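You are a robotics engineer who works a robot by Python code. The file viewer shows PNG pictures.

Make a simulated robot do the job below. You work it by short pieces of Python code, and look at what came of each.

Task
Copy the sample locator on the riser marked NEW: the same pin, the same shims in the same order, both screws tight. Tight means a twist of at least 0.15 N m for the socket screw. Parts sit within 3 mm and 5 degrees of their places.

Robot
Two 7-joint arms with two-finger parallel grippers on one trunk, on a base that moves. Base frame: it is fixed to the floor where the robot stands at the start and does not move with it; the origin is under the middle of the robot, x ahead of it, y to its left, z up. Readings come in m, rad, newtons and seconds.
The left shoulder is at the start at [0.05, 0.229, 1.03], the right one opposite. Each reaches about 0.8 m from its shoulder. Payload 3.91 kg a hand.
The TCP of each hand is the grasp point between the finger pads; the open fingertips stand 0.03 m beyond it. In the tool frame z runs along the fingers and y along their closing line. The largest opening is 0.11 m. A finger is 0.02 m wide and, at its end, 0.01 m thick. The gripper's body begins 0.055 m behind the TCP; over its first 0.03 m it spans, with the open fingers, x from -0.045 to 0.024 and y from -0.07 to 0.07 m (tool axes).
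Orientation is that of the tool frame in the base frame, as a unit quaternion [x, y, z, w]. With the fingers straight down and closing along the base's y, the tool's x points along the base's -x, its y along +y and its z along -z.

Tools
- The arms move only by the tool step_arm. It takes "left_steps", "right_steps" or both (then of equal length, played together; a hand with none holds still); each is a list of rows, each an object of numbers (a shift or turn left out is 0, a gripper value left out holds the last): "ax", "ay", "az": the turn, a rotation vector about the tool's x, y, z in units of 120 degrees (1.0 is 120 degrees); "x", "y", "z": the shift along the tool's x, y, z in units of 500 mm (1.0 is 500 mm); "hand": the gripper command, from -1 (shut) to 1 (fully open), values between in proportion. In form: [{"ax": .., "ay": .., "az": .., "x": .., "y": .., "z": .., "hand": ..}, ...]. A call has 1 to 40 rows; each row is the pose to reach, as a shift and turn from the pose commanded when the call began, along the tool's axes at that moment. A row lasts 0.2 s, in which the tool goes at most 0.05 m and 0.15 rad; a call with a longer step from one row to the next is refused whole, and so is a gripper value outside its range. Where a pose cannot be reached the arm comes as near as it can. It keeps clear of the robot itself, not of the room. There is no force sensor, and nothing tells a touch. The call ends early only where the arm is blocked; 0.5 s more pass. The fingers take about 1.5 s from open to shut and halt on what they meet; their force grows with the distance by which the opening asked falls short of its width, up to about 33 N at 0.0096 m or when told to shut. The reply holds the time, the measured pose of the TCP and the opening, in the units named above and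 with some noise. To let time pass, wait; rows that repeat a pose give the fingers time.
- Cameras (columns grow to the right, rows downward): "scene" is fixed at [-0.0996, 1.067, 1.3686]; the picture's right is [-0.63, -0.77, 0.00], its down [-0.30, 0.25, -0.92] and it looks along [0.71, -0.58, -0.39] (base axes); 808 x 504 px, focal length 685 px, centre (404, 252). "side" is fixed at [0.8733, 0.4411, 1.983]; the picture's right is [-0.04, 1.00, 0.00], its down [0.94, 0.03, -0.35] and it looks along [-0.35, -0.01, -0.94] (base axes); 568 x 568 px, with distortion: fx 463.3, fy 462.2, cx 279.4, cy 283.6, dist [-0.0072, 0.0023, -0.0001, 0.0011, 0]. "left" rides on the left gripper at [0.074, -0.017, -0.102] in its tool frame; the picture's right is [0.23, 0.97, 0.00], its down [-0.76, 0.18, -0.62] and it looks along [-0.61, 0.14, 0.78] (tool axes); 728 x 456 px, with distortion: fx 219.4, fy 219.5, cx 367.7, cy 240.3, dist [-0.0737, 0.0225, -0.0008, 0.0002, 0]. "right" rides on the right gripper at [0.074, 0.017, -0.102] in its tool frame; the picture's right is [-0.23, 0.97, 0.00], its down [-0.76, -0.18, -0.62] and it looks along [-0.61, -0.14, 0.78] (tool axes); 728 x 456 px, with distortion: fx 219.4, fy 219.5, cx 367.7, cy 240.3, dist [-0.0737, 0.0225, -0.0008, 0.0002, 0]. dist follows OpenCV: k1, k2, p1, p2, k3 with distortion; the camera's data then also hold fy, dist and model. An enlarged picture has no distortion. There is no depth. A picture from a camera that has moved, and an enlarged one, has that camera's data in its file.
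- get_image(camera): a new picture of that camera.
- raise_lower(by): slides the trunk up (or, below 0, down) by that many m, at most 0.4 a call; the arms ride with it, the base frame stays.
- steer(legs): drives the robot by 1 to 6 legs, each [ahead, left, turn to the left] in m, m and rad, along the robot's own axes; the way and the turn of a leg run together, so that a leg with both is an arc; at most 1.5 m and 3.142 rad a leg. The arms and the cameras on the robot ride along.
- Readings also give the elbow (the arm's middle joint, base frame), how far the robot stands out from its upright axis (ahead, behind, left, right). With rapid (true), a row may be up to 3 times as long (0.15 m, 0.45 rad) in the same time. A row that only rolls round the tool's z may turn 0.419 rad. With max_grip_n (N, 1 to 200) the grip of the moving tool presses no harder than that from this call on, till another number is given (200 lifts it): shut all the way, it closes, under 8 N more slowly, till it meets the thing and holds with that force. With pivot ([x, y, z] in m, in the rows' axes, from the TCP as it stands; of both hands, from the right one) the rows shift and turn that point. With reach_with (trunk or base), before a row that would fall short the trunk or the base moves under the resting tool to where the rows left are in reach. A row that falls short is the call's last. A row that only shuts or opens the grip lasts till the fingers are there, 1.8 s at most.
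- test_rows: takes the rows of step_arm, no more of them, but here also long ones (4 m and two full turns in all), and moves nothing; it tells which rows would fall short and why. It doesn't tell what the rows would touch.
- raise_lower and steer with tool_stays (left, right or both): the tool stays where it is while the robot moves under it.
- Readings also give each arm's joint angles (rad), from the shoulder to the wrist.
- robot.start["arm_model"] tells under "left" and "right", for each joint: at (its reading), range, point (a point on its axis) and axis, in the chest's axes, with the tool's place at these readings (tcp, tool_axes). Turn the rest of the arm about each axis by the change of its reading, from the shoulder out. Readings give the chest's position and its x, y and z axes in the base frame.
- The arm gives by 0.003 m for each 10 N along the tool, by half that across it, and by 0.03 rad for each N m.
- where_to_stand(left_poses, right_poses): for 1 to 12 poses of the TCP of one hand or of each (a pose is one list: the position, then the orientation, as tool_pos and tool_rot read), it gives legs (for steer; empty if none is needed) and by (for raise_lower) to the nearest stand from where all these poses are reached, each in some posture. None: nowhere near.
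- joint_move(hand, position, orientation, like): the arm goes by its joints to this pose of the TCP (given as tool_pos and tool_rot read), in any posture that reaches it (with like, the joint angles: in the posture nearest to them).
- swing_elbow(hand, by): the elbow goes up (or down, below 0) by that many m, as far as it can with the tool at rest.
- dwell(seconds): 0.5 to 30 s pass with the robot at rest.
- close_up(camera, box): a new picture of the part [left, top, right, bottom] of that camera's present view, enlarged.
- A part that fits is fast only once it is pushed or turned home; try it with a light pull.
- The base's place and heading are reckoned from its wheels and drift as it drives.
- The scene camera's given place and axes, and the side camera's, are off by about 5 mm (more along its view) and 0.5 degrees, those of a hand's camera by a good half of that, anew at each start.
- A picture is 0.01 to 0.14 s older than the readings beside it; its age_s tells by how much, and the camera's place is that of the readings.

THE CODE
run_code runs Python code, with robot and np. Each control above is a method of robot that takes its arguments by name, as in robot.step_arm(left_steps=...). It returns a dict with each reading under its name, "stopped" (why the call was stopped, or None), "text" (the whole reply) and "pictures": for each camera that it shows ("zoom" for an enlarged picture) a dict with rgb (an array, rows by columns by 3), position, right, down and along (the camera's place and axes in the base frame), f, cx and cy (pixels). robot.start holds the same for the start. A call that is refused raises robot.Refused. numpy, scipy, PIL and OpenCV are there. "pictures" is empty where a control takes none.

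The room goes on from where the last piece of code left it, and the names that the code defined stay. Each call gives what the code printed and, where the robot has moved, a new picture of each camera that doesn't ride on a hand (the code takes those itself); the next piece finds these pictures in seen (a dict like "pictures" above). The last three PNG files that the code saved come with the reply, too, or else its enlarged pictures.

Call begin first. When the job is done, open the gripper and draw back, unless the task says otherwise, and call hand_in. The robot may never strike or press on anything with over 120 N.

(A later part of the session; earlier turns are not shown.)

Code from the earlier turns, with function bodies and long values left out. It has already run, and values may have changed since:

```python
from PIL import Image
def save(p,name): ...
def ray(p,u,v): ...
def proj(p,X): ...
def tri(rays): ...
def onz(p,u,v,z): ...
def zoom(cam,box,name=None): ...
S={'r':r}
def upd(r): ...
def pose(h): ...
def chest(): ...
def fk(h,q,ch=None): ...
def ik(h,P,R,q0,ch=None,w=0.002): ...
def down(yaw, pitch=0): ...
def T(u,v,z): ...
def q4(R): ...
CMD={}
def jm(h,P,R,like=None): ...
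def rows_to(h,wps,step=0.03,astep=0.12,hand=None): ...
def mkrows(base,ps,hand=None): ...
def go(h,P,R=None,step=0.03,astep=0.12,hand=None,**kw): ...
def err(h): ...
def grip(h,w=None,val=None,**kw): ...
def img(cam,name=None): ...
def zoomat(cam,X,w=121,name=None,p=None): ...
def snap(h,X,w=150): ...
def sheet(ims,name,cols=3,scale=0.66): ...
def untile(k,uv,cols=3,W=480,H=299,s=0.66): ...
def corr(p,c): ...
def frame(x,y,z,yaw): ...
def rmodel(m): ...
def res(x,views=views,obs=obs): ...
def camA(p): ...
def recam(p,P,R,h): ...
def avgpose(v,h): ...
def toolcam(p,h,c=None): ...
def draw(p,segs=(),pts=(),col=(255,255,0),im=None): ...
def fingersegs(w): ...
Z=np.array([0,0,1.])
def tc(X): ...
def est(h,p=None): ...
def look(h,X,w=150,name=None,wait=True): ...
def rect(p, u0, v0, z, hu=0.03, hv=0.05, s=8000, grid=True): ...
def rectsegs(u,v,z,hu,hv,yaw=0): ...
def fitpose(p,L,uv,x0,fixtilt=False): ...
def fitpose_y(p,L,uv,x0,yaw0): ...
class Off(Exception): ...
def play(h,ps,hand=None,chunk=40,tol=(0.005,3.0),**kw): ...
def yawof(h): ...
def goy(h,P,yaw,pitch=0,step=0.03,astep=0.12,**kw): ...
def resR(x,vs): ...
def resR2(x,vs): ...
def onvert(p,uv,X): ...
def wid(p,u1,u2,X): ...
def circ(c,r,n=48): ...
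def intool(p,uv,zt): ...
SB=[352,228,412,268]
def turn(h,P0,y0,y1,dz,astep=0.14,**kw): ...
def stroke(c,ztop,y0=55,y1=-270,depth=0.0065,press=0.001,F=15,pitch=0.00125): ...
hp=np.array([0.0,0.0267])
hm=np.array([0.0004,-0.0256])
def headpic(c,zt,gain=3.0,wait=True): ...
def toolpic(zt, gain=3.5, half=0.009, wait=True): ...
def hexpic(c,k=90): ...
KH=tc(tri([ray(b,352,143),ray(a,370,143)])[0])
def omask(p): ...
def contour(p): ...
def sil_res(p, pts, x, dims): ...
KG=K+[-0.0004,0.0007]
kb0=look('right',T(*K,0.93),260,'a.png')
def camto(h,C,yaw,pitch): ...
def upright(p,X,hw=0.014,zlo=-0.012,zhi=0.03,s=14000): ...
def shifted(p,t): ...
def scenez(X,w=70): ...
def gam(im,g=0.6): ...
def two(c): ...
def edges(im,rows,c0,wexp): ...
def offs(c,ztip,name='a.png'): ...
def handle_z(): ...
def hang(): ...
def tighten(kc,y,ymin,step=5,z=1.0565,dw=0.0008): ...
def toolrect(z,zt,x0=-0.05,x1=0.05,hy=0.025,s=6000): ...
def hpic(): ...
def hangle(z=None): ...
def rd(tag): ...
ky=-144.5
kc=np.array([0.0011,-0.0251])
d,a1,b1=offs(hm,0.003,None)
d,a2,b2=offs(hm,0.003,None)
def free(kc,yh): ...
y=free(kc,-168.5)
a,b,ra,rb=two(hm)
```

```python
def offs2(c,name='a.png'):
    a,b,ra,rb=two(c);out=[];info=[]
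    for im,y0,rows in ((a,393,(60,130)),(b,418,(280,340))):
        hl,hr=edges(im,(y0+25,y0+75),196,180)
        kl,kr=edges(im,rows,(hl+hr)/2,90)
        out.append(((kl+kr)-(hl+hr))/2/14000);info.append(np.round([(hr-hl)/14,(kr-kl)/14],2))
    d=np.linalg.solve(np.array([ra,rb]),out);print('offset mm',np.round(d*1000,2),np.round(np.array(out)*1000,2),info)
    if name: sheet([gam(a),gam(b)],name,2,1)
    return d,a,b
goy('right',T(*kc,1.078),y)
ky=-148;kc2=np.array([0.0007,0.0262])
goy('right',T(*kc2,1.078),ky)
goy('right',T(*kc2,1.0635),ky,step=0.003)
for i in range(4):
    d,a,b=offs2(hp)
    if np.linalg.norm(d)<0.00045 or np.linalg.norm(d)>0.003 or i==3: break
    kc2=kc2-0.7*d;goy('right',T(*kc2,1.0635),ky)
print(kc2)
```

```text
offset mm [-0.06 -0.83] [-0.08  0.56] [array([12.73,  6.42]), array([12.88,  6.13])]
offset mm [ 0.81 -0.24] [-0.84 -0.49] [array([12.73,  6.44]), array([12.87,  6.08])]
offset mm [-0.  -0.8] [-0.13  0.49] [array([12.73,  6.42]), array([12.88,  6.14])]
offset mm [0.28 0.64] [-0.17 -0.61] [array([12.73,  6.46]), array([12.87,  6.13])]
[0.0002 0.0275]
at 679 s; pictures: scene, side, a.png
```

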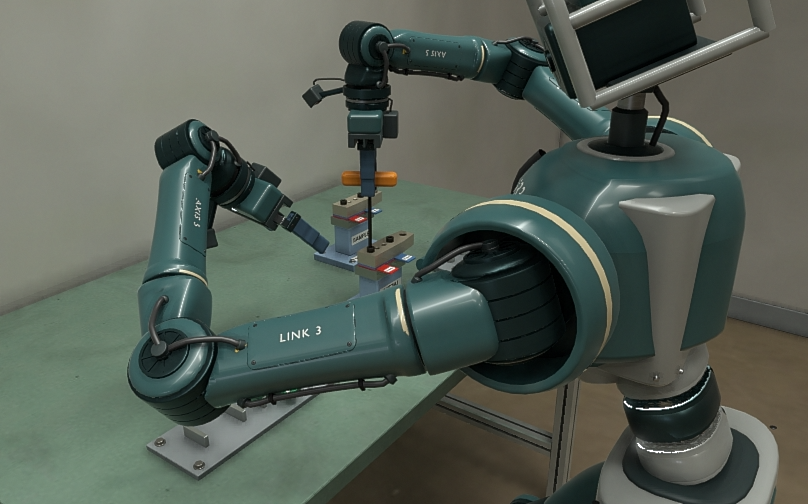

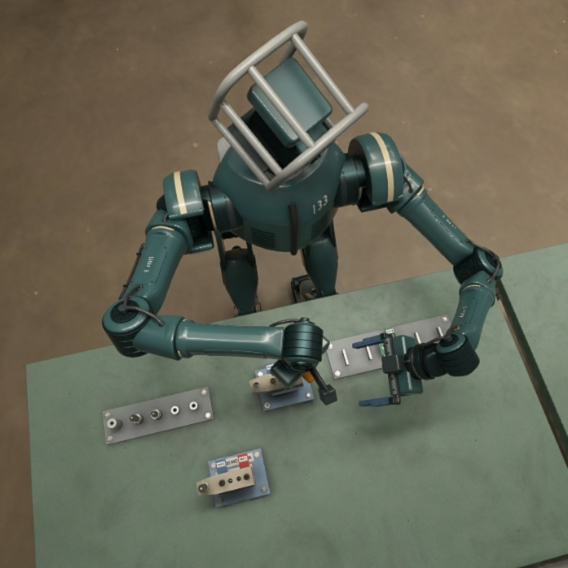

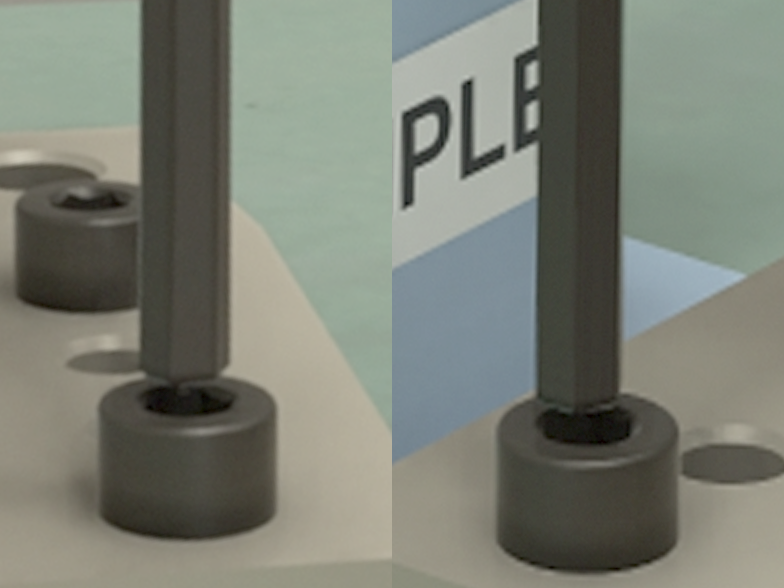

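```python
kc2=np.array([0.0002,0.0271])
goy('right',T(*kc2,1.060),ky,step=0.001)
d,a1,b1=offs2(hp,None)
goy('right',T(*kc2,1.0562),ky,step=0.001)
d,a2,b2=offs2(hp,None);print(err('right'),tc(fk('right',S['r']['right_joint angles'])[0]));rd('in')
sheet([gam(x[200:]) for x in (a1,a2,b1,b2)],'a.png',2,1);sheet([gam(toolrect(kb0,0.008)),gam(toolrect(hpic(),0.008))],'b.png',2,1)
```

```text
offset mm [-0.4  -0.02] [0.39 0.33] [array([12.72,  6.44]), array([12.86,  6.11])]
offset mm [-0.06 -0.01] [0.06 0.06] [array([12.73,  6.44]), array([12.86,  6.09])]
(array([ 0.1812, -1.3277, -0.2   ]), array([-0.1048, -0.0464,  0.0434])) [0.0012 0.0264 1.056 ]
in w 0.0194 lag 0.04 0.08 twist 0.32 q7 0.693
at 682 s; pictures: scene, side, a.png, b.png
```

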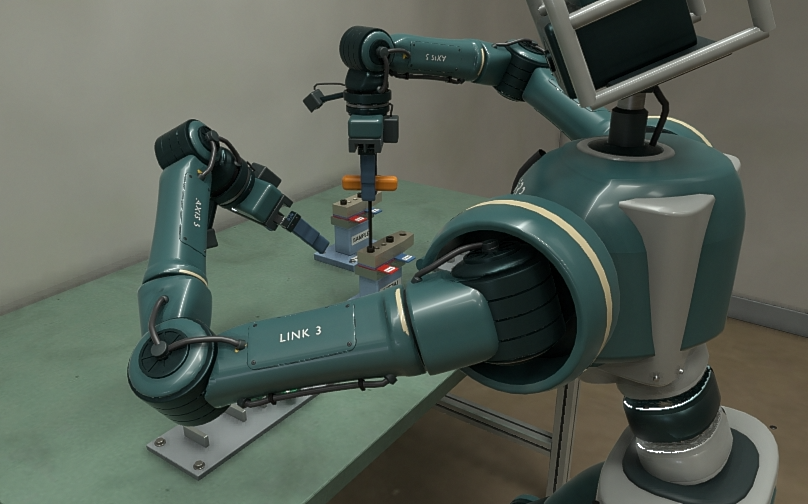

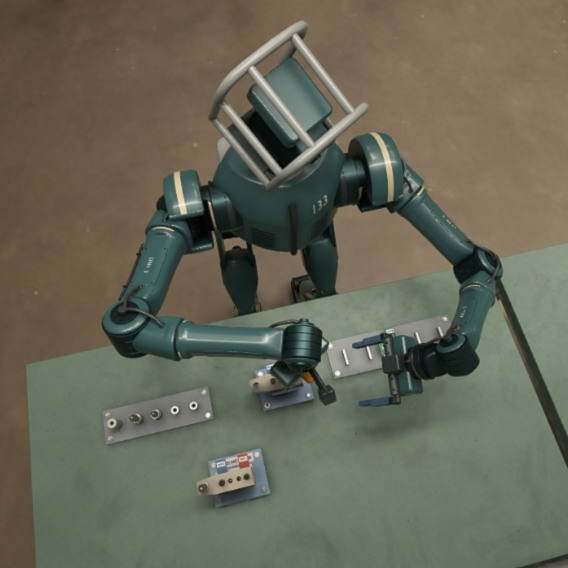

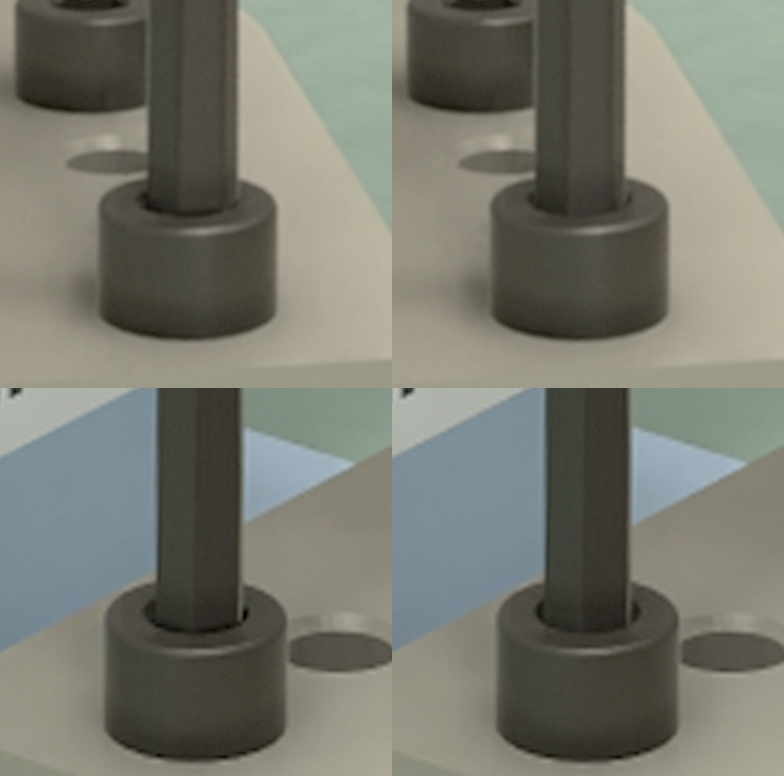

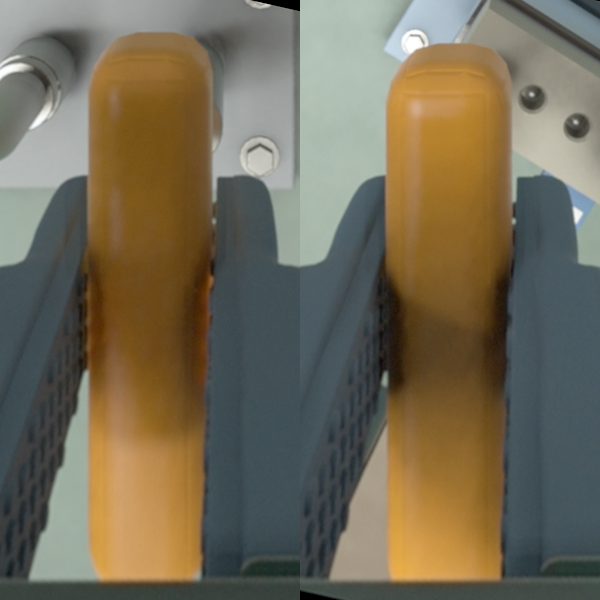

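```python
y=ky;kc2=np.array([0.0003,0.0267])
while y>-270:
    y-=2.5;goy('right',T(*kc2,1.0562),y);w,t=rd(y)
    if w>0.0208: break
zoom('scene',SB,'b.png');
```

```text
-150.5 w 0.0194 lag 0.18 0.13 twist -0.09 q7 0.735
-153.0 w 0.0194 lag 0.17 0.14 twist -0.18 q7 0.777
-155.5 w 0.0194 lag 0.97 0.98 twist 0.15 q7 0.799
-158.0 w 0.0197 lag 1.51 1.28 twist 1.6 q7 0.836
-160.5 w 0.0205 lag 1.83 1.84 twist 3.2 q7 0.869
-163.0 w 0.0214 lag 1.8 1.67 twist 6.01 q7 0.915
at 685 s; pictures: scene, side, b.png
```

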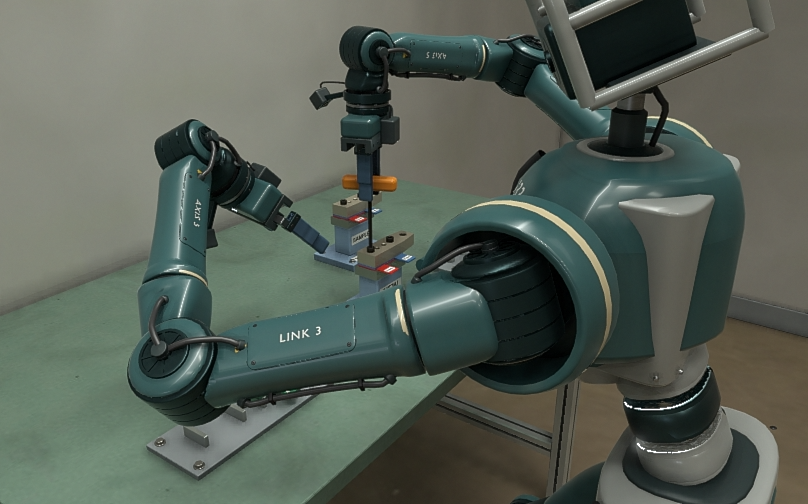

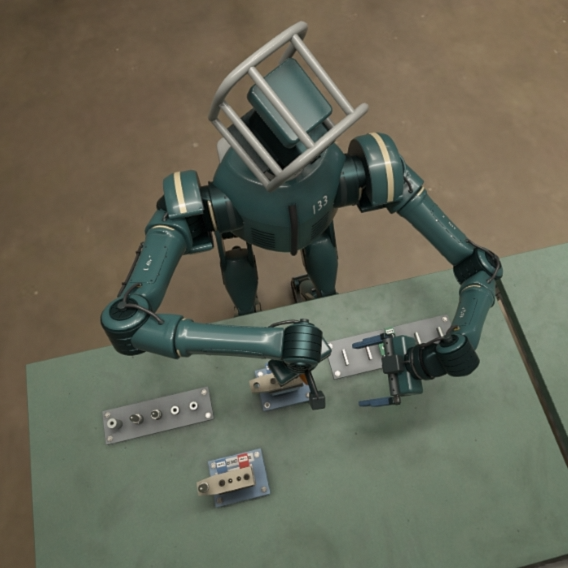

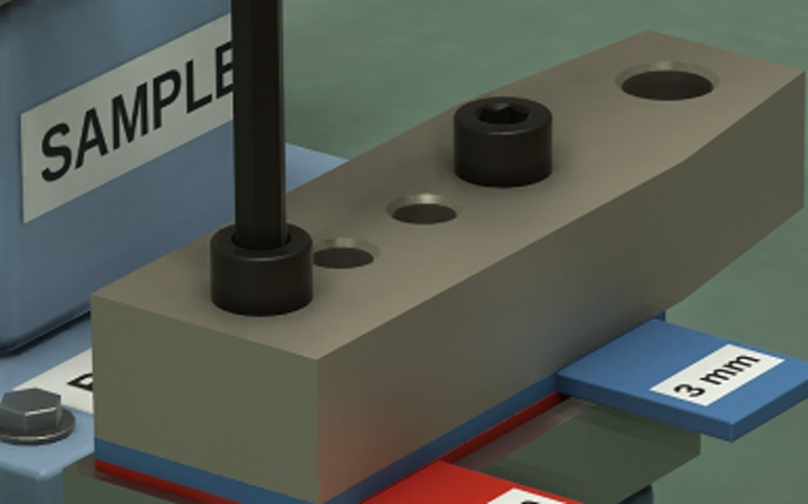

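```python
y=free(kc2,-155.3)
goy('right',T(*kc2,1.078),y)
goy('right',T(*hm,1.085),-180)
goy('right',T(*hm,1.075),-180,step=0.005)
d,a,b=offs(hm,0.015)
```

```text
-158.3 w 0.0203 lag 0.21 0.19 twist 3.32 q7 0.862
-155.3 w 0.0196 lag 0.26 0.18 twist 0.73 q7 0.81
6N w 0.0199 lag -0.07 0.04 twist 0.87 q7 0.815
-153.3 w 0.0199 lag 0.0 0.07 twist -0.02 q7 0.78
-151.3 w 0.0199 lag -0.3 -0.13 twist -0.12 q7 0.75
-149.8 w 0.0199 lag -0.31 -0.07 twist 0.03 q7 0.724
-148.8 w 0.0199 lag -0.03 -0.09 twist 0.33 q7 0.707
(array([ 0.5763,  0.3301, -0.5   ]), array([ 0.0913, -0.2103, -0.0295]))
(array([-0.1237, -0.7699, -0.7   ]), array([ 0.0913, -0.2103, -0.0295]))
offset mm [-0.64 -0.41] [0.58 0.76] [array([12.8 ,  5.99]), array([13.  ,  6.66])]
at 696 s; pictures: scene, side, a.png
```

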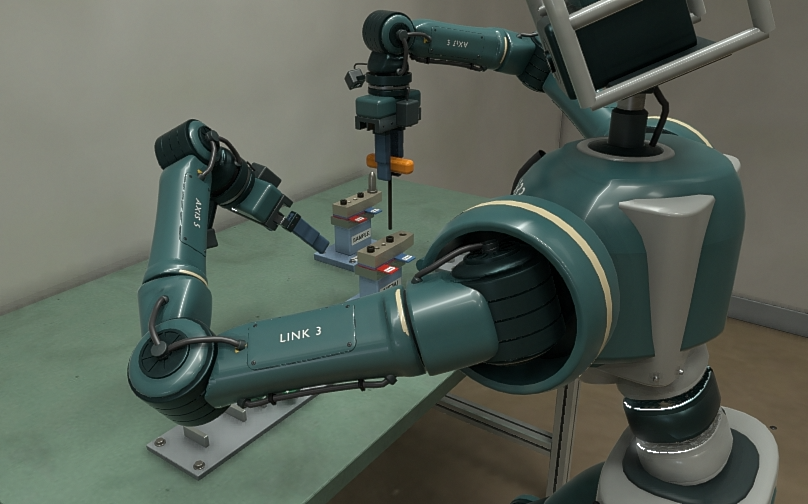

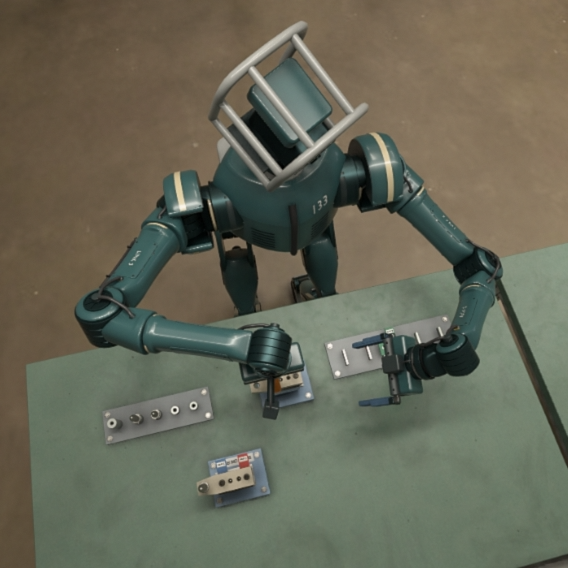

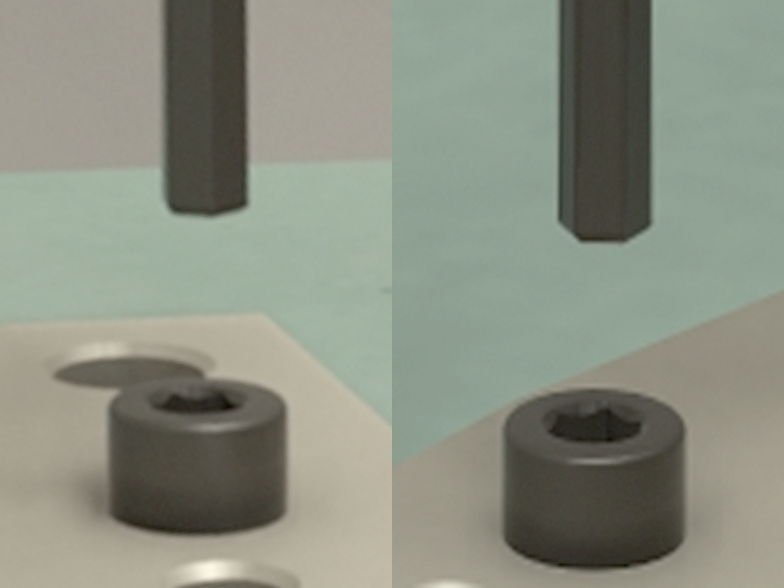

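```python
KR=KG+[0.0012,0.0001]
goy('right',T(0,-0.16,1.085),-180)
goy('right',T(0,-0.30,1.05),-180)
r=goy('right',T(*KR,1.03),-180);print(r['right_joint angles'])
r=goy('right',T(*KR,0.994),-180,step=0.006)
l=look('left',T(*KR,0.875),80);s_=scenez(T(*KR,0.875),60)
sheet([gam(upright(l,T(*KH),0.03,-0.03,0.04,7000)[0]),gam(upright(s_,T(*KH),0.03,-0.03,0.04,7000)[0])],'a.png',2,1)
c_=look('right',T(*KH),150);Image.fromarray(draw(c_,[circ(T(*KH),.011),circ(T(*KH),.0045)])).save('b.png')
zoom('side',[95,395,145,445],'c.png');
```

```text
[1.995, 1.299, -1.653, 1.459, -1.492, 1.909, 0.168]
at 703 s; pictures: scene, side, a.png, b.png, c.png
```

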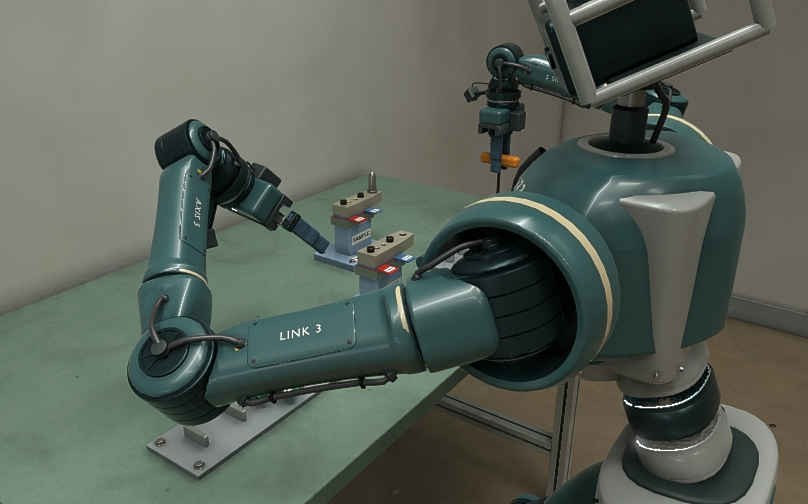

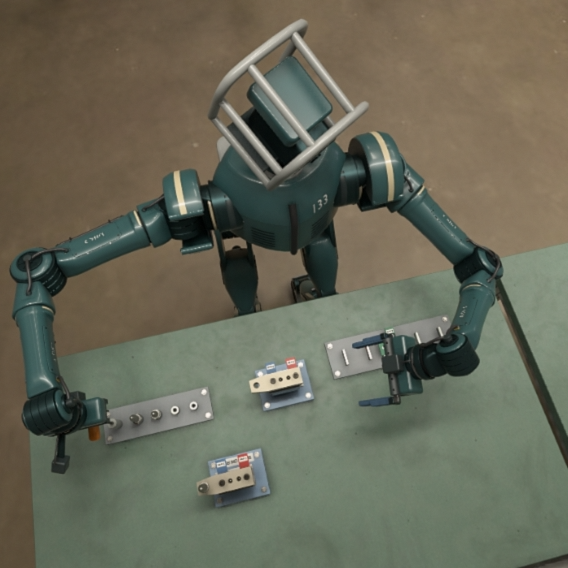

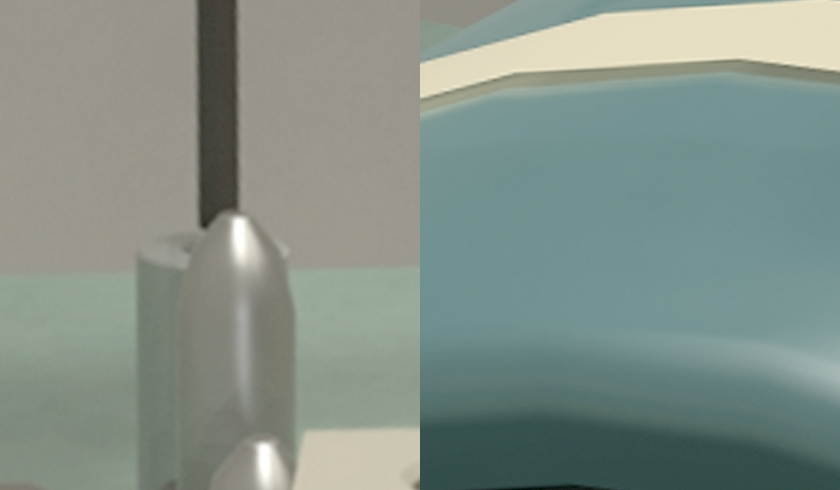

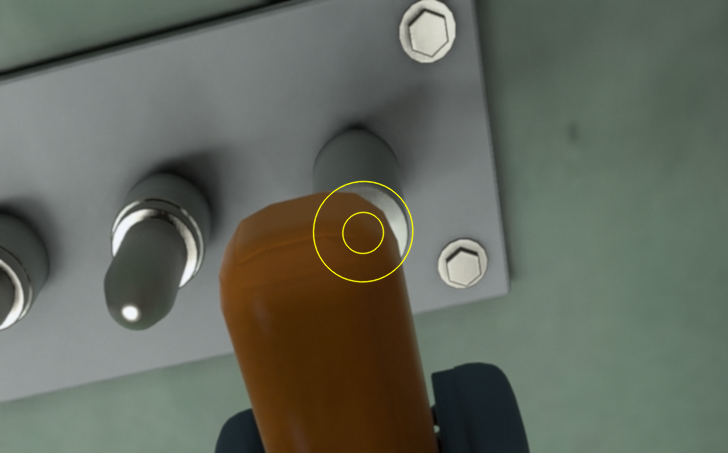

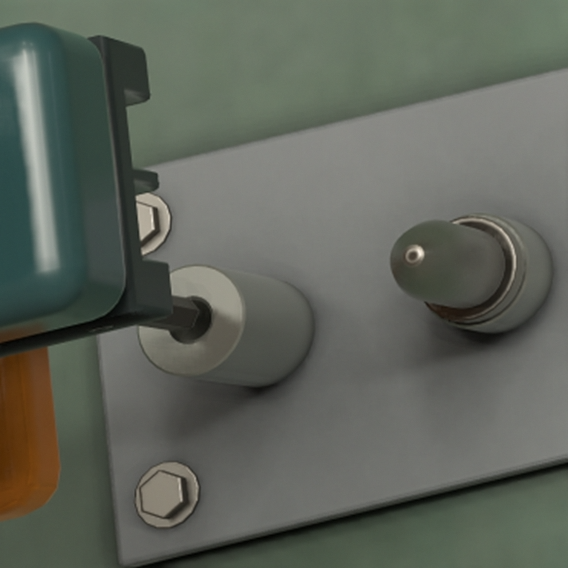

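```python
KR=KR+[0.0005,0]
goy('right',T(*KR,0.994),-180)
goy('right',T(*KR,0.980),-180,step=0.002);print(err('right'))
zoom('side',[95,395,145,445],'c.png');sheet([gam(toolrect(kb0,0.008)),gam(toolrect(hpic(),0.008))],'b.png',2,1)
```

```text
(array([-0.0598,  0.1214, -1.5   ]), array([-0.1292,  0.0978, -0.0117]))
at 705 s; pictures: scene, side, c.png, b.png
```

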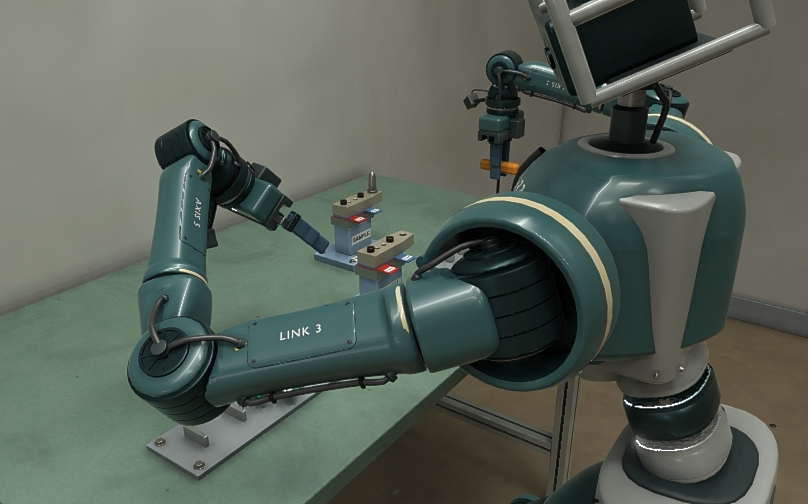

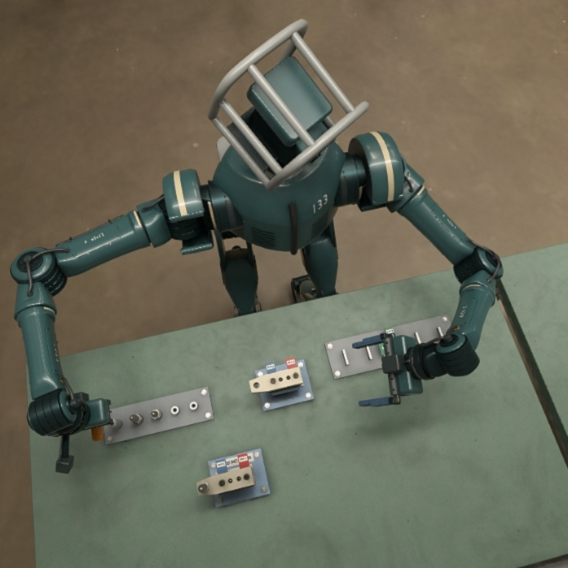

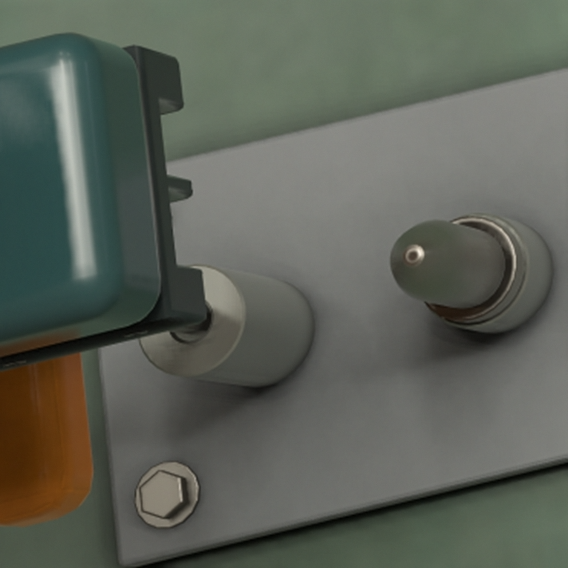

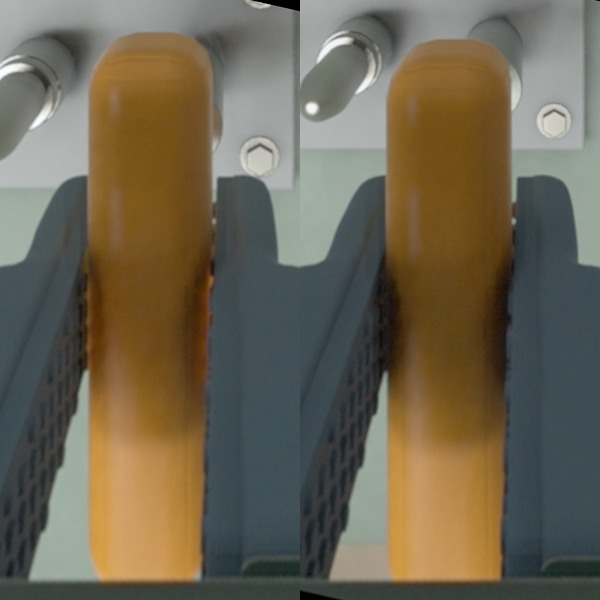

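```python
goy('right',T(*KR,0.9482),-180,step=0.004);print(err('right'))
grip('right',0.04)
goy('right',T(*KR,1.01),-180,step=0.012)
zoom('side',[85,385,165,455],'c.png')
LP=np.array([-0.001,-0.357])
r=goy('right',T(-0.001,-0.34,1.01),-180)
a=look('right',T(*LP,0.865),121,'a.png')
r=goy('right',T(-0.001,-0.34,1.01),-90)
b=look('right',T(*LP,0.865),121,'b.png')
```

```text
(array([ 0.1402, -0.1786, -1.1   ]), array([-0.1292,  0.0978, -0.0117]))
at 715 s; pictures: scene, side, c.png, a.png, b.png
```

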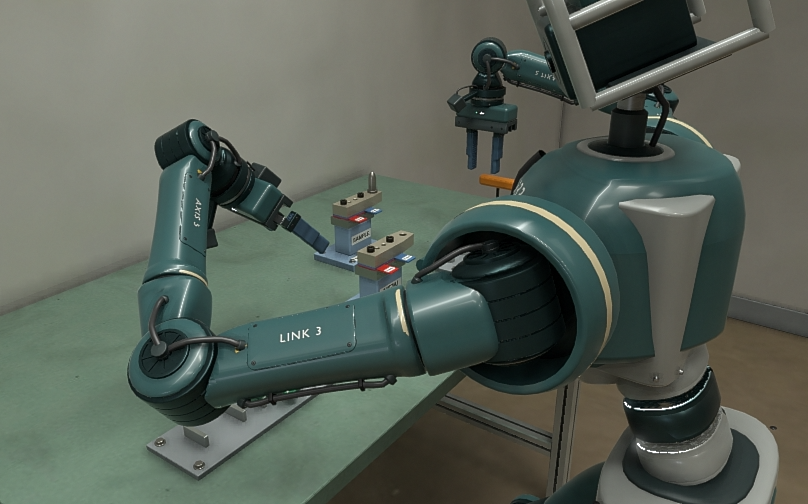

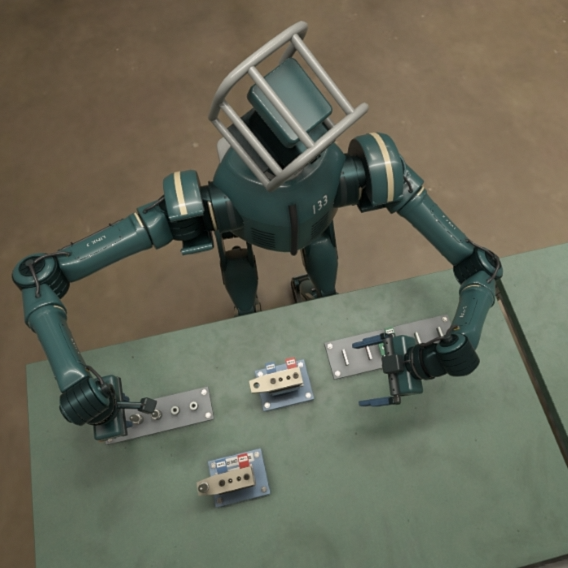

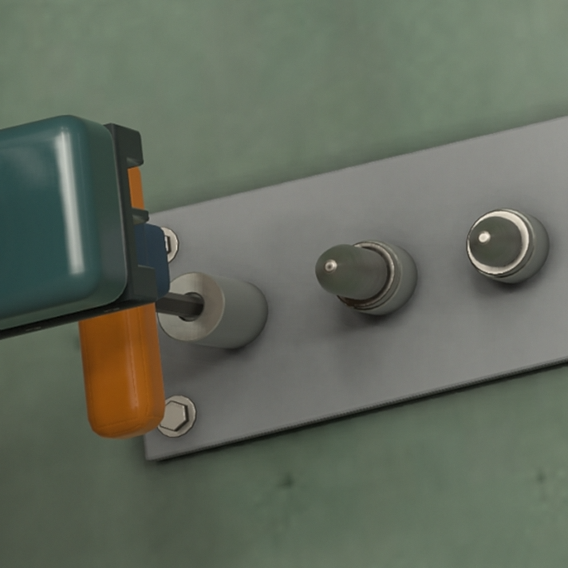

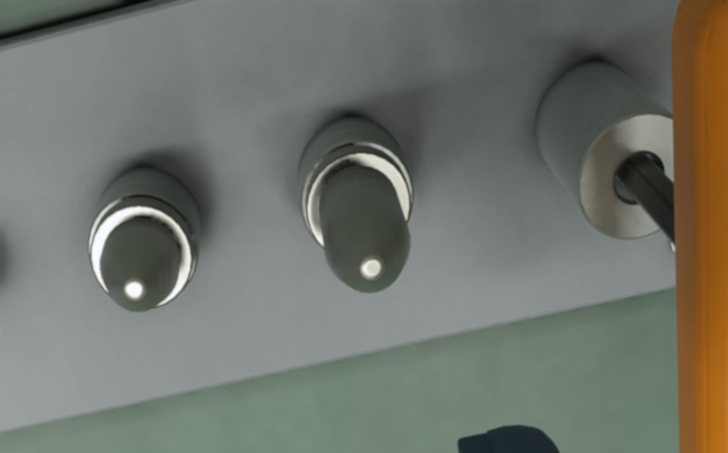

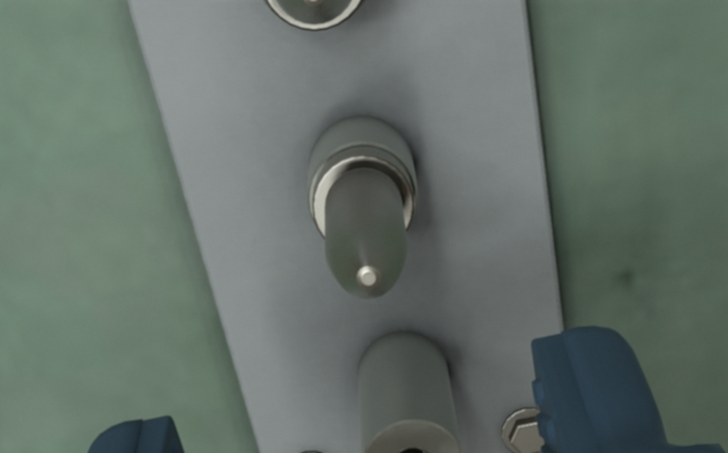

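```python
X,e=tri([ray(a,371.5,268),ray(b,367,276)]);LT=tc(X);print(LT*1000,e)
X,e=tri([ray(a,359.5,205),ray(b,363,207)]);print(tc(X)*1000,e)
LP=(LT[:2]+tc(X)[:2])/2
grip('right',0.036)
r=goy('right',T(*LP,1.01),-270,astep=0.149);print(r['right_joint angles'])
goy('right',T(*LP,0.94),-270,step=0.015)
c_=look('right',T(*LP,0.875),160);P,R=c_['tool']
Image.fromarray(draw(c_,[circ(T(*LP,0.851),.0105),circ(T(*LP,LT[2]),.002)])).save('a.png');print(tc(P))
zoom('scene',[450,120,540,215],'b.png');
```

```text
[  -0.7977 -356.9158  887.3597] [6.15659490761464e-05, 6.156594907616085e-05]
[  -0.614  -357.345   850.0925] [7.591264444661948e-05, 7.591264444661471e-05]
[1.993, 1.292, -1.716, 1.616, -1.44, 1.826, 1.904]
[ 0.0005 -0.3582  0.9403]
at 723 s; pictures: scene, side, a.png, b.png
```

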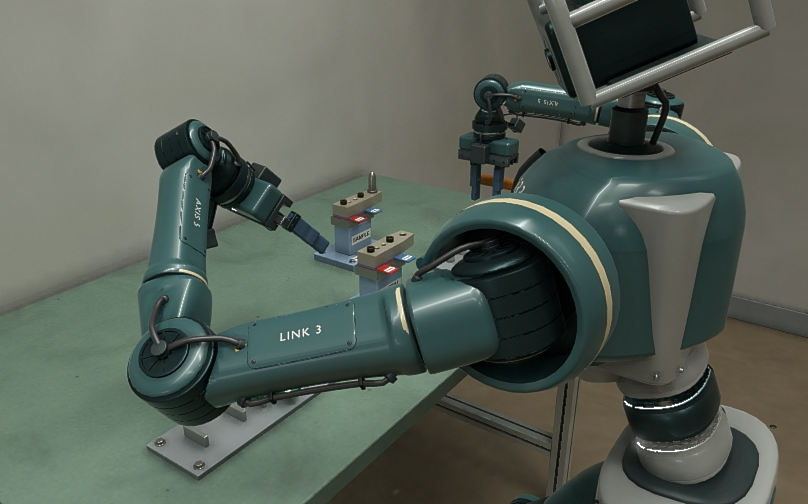

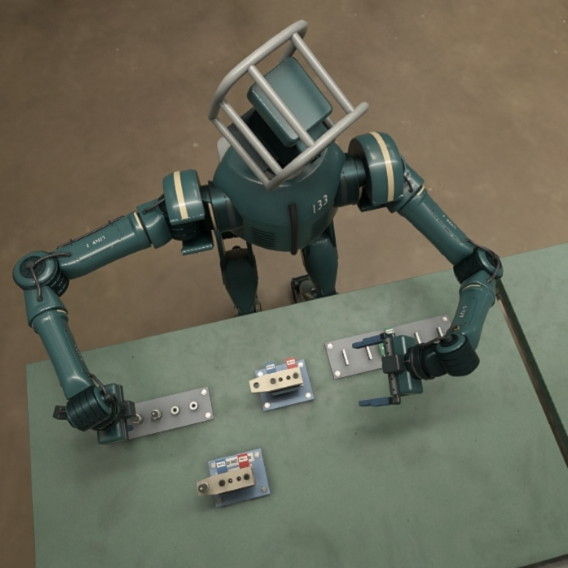

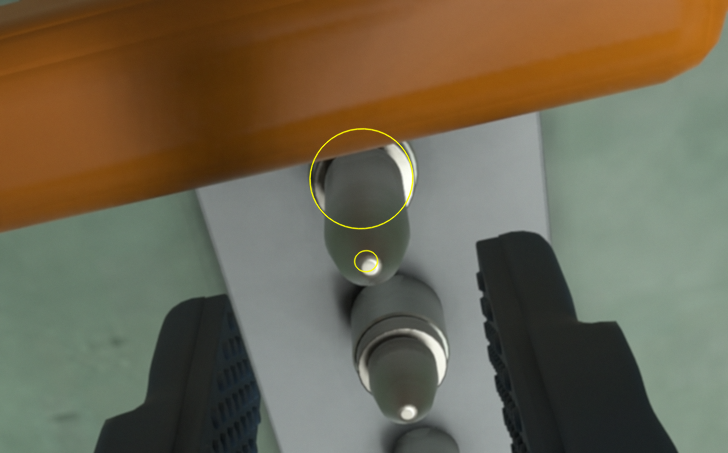

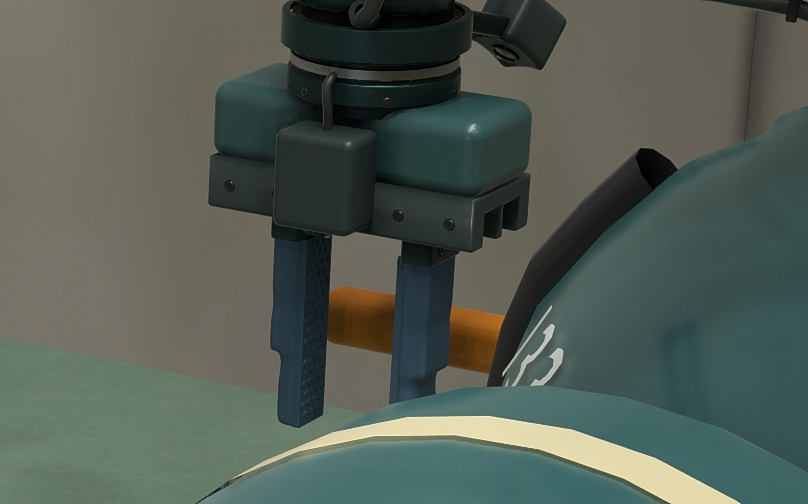

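```python
Xp=tc(onz(c_,369.5,266,LT[2]));d=Xp[:2]-tc(c_['tool'][0])[:2];print(d*1000)
g=LP+0.7*d
goy('right',T(*g,0.94),-270)
goy('right',T(*g,0.888),-270,step=0.007);print(err('right'))
c1=look('right',T(*LP,0.885),200,'a.png')
print(grip('right',val=-1,max_grip_n=25));r=upd(robot.dwell(seconds=0.7));print(r['right_grip_width'])
goy('right',T(*g,0.896),-270,step=0.002,tol=(0.003,2));print(err('right'))
goy('right',T(*g,0.915),-270,step=0.004,tol=(0.003,2))
goy('right',T(*g,1.01),-270,step=0.02)
goy('right',T(0,-0.10,1.01),-270)
c2=look('right',CMD['right'][0]-0.03*Z,150,'b.png');print(S['r']['right_grip_width'])
zoom('scene',[375,185,455,255],'c.png');
```

```text
[-1.7174  2.1797]
(array([-0.5941, -0.7257, -1.3   ]), array([0.1605, 0.0222, 0.0942]))
0.0149
0.0149
(array([ 0.3059, -0.1257, -0.6   ]), array([ 0.3433, -0.1161, -0.0663]))
0.0149
at 735 s; pictures: scene, side, a.png, b.png, c.png
```

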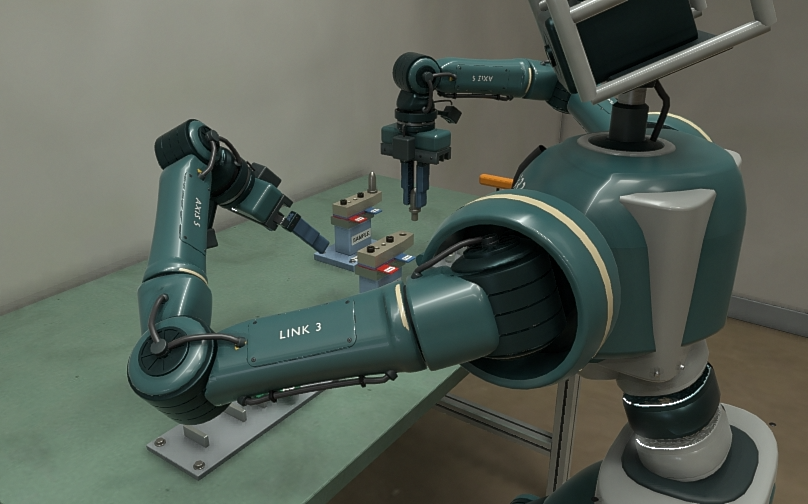

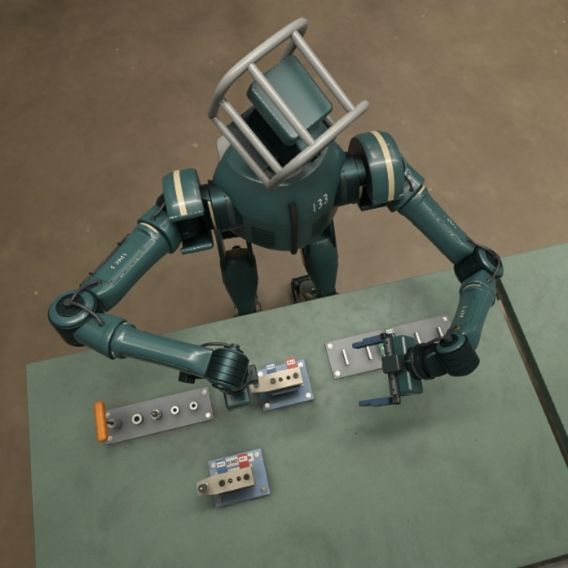

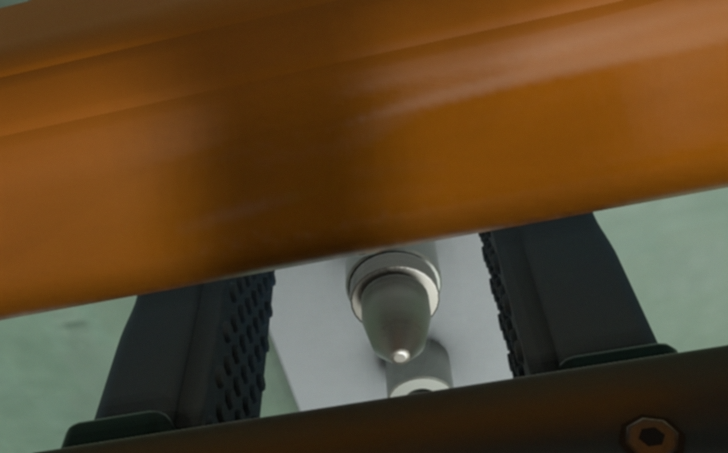

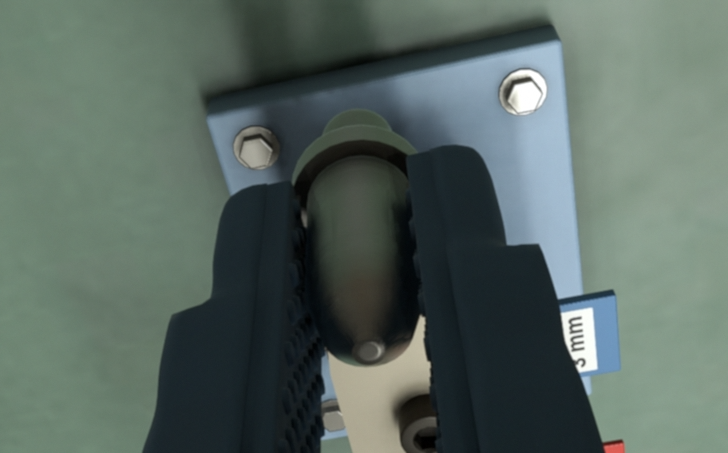

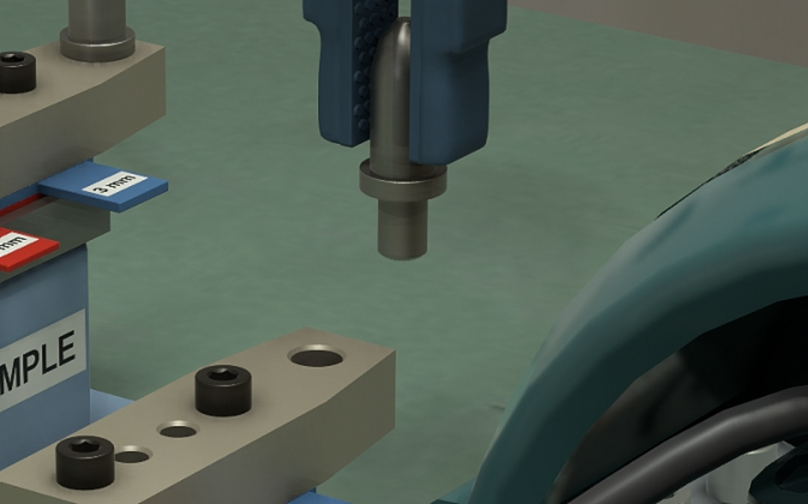

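```python
pc=np.array([0.0003,-0.0643])
goy('right',T(*pc,1.01),-270)
goy('right',T(*pc,0.999),-270,step=0.003)
def twop(c,z):
    X=T(*c,z);l=look('left',X+0.008*Z,100);s=scenez(X+0.008*Z)
    (a,ra),(b,rb)=upright(l,X,0.018),upright(s,X,0.018);return a,b,ra,rb
a,b,ra,rb=twop(pc,0.9335);print(ra,rb);sheet([gam(a,.8),gam(b,.8)],'a.png',2,1)
c2=look('right',CMD['right'][0]-0.045*Z,121,'b.png')
```

```text
[-0.9924  0.1234] [-0.8188 -0.5741]
at 738 s; pictures: scene, side, a.png, b.png
```

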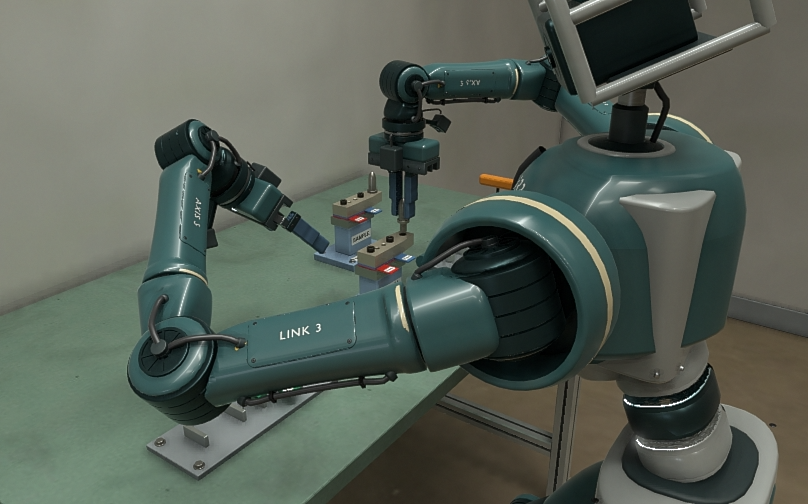

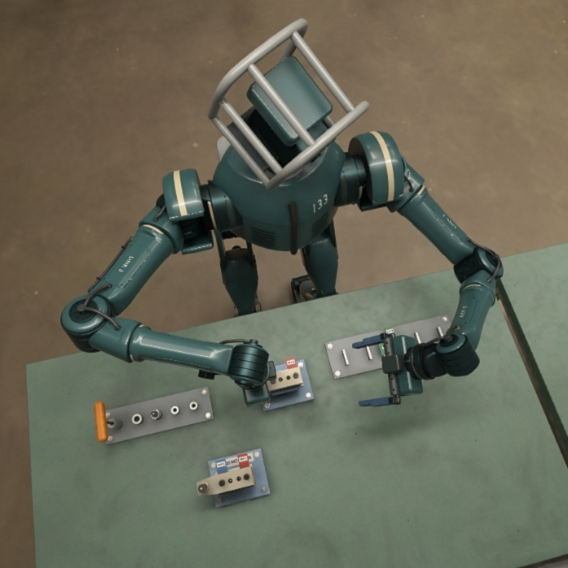

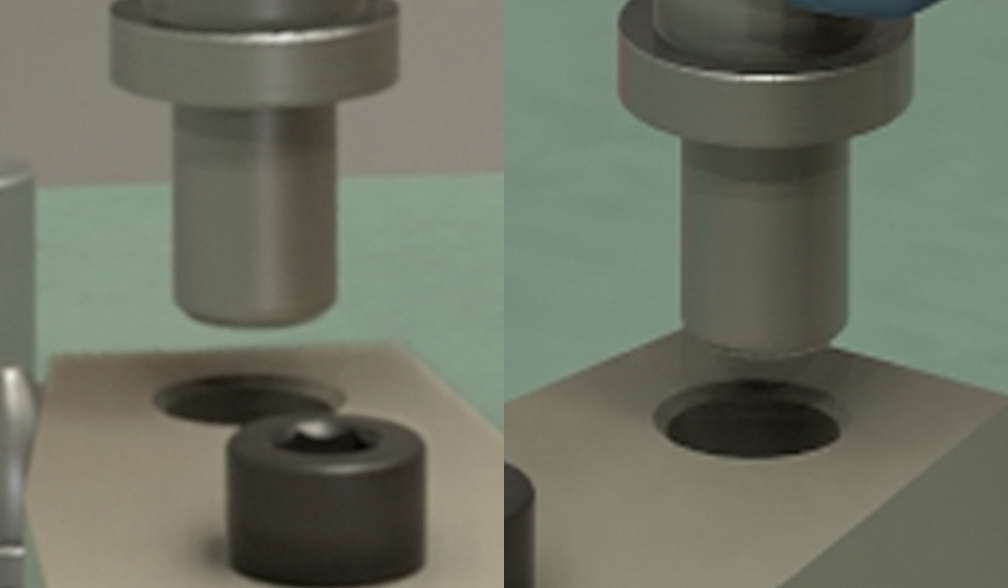

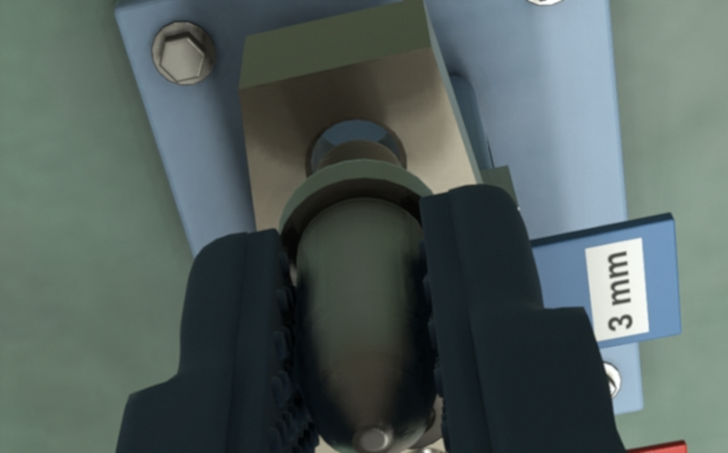

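```python
pg=pc+[0.0005,0.0007]
goy('right',T(*pg,0.999),-270)
goy('right',T(*pg,0.992),-270,step=0.0015)
a1,b1,_,_=twop(pc,0.9335)
goy('right',T(*pg,0.984),-270,step=0.0015);print(err('right'),tc(fk('right',S['r']['right_joint angles'])[0]))
a2,b2,_,_=twop(pc,0.9335)
sheet([gam(x[:500],.8) for x in (a1,b1,a2,b2)],'a.png',2,1)
```

```text
(array([-0.7213, -0.3974,  1.1   ]), array([ 0.0914, -0.0692,  0.0251])) [ 0.0009 -0.0642  0.9859]
at 742 s; pictures: scene, side, a.png
```

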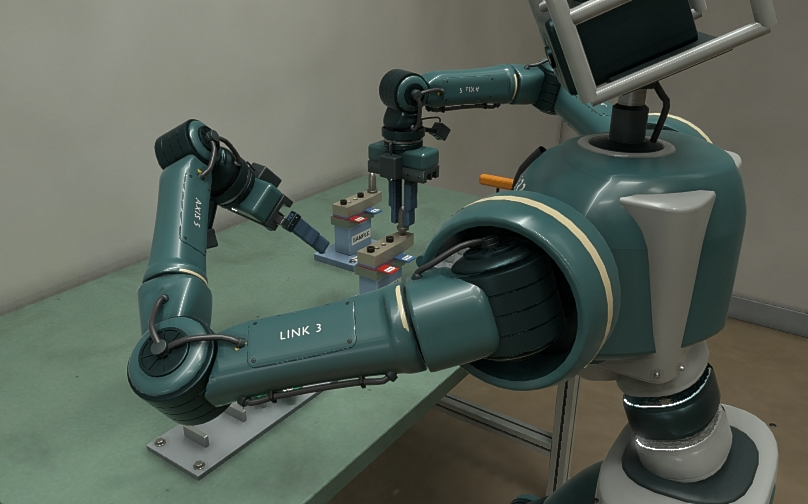

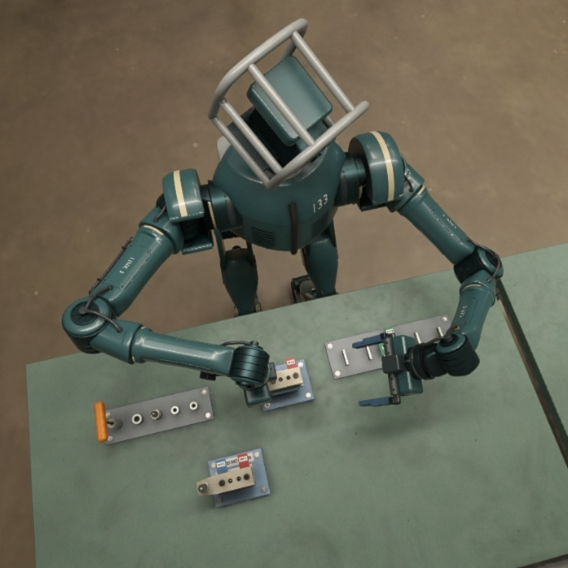

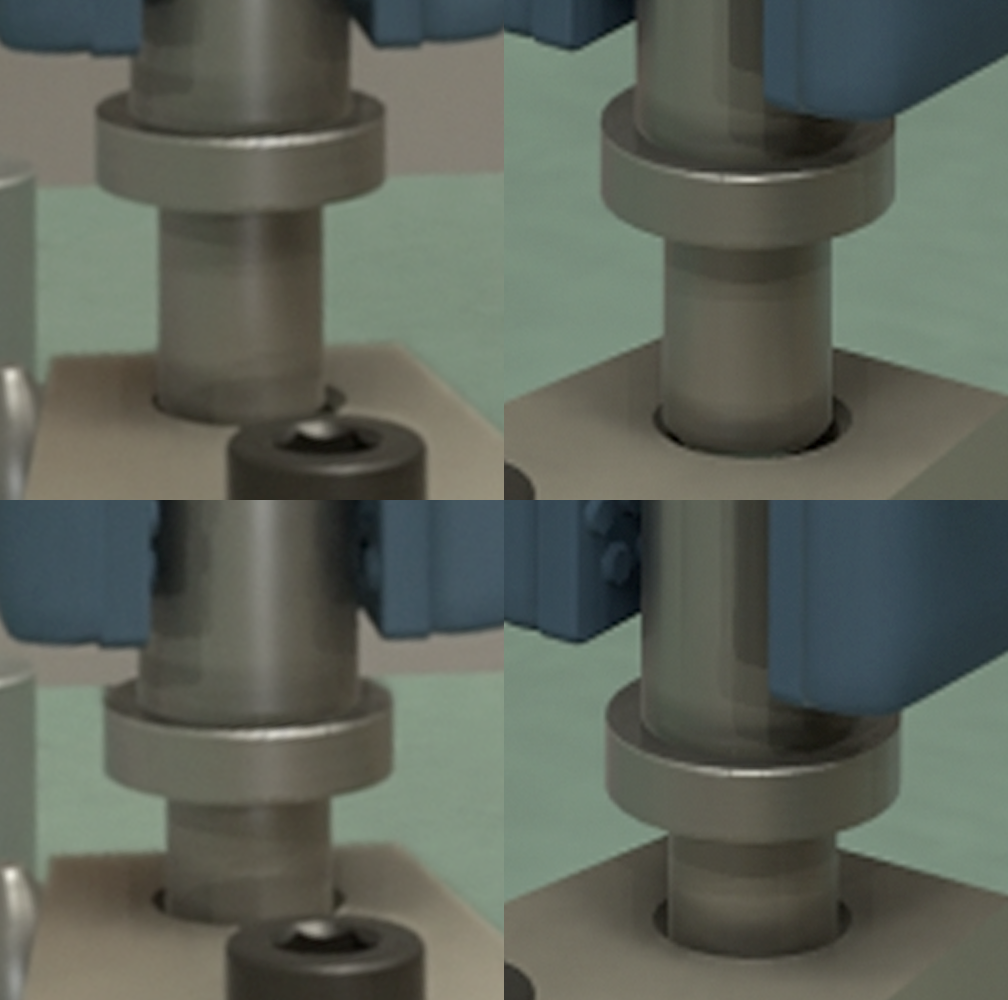

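```python
pg=pc+[0.0002,0.0005]
ims=[]
for zz in (0.979,0.9745):
    goy('right',T(*pg,zz),-270,step=0.0015,tol=(0.008,3));print(err('right'),tc(fk('right',S['r']['right_joint angles'])[0]))
    a2,b2,_,_=twop(pc,0.9335);ims+=[a2,b2]
sheet([gam(x[:500],.8) for x in ims],'a.png',2,1)
```

```text
(array([0.1131, 1.3765, 3.3   ]), array([ 0.3655, -0.2766, -0.0663])) [ 0.0006 -0.0643  0.9819]
(array([-0.5869,  0.8765,  6.7   ]), array([ 0.3876, -0.4371,  0.0942])) [ 0.0001 -0.0642  0.9807]
at 745 s; pictures: scene, side, a.png
```

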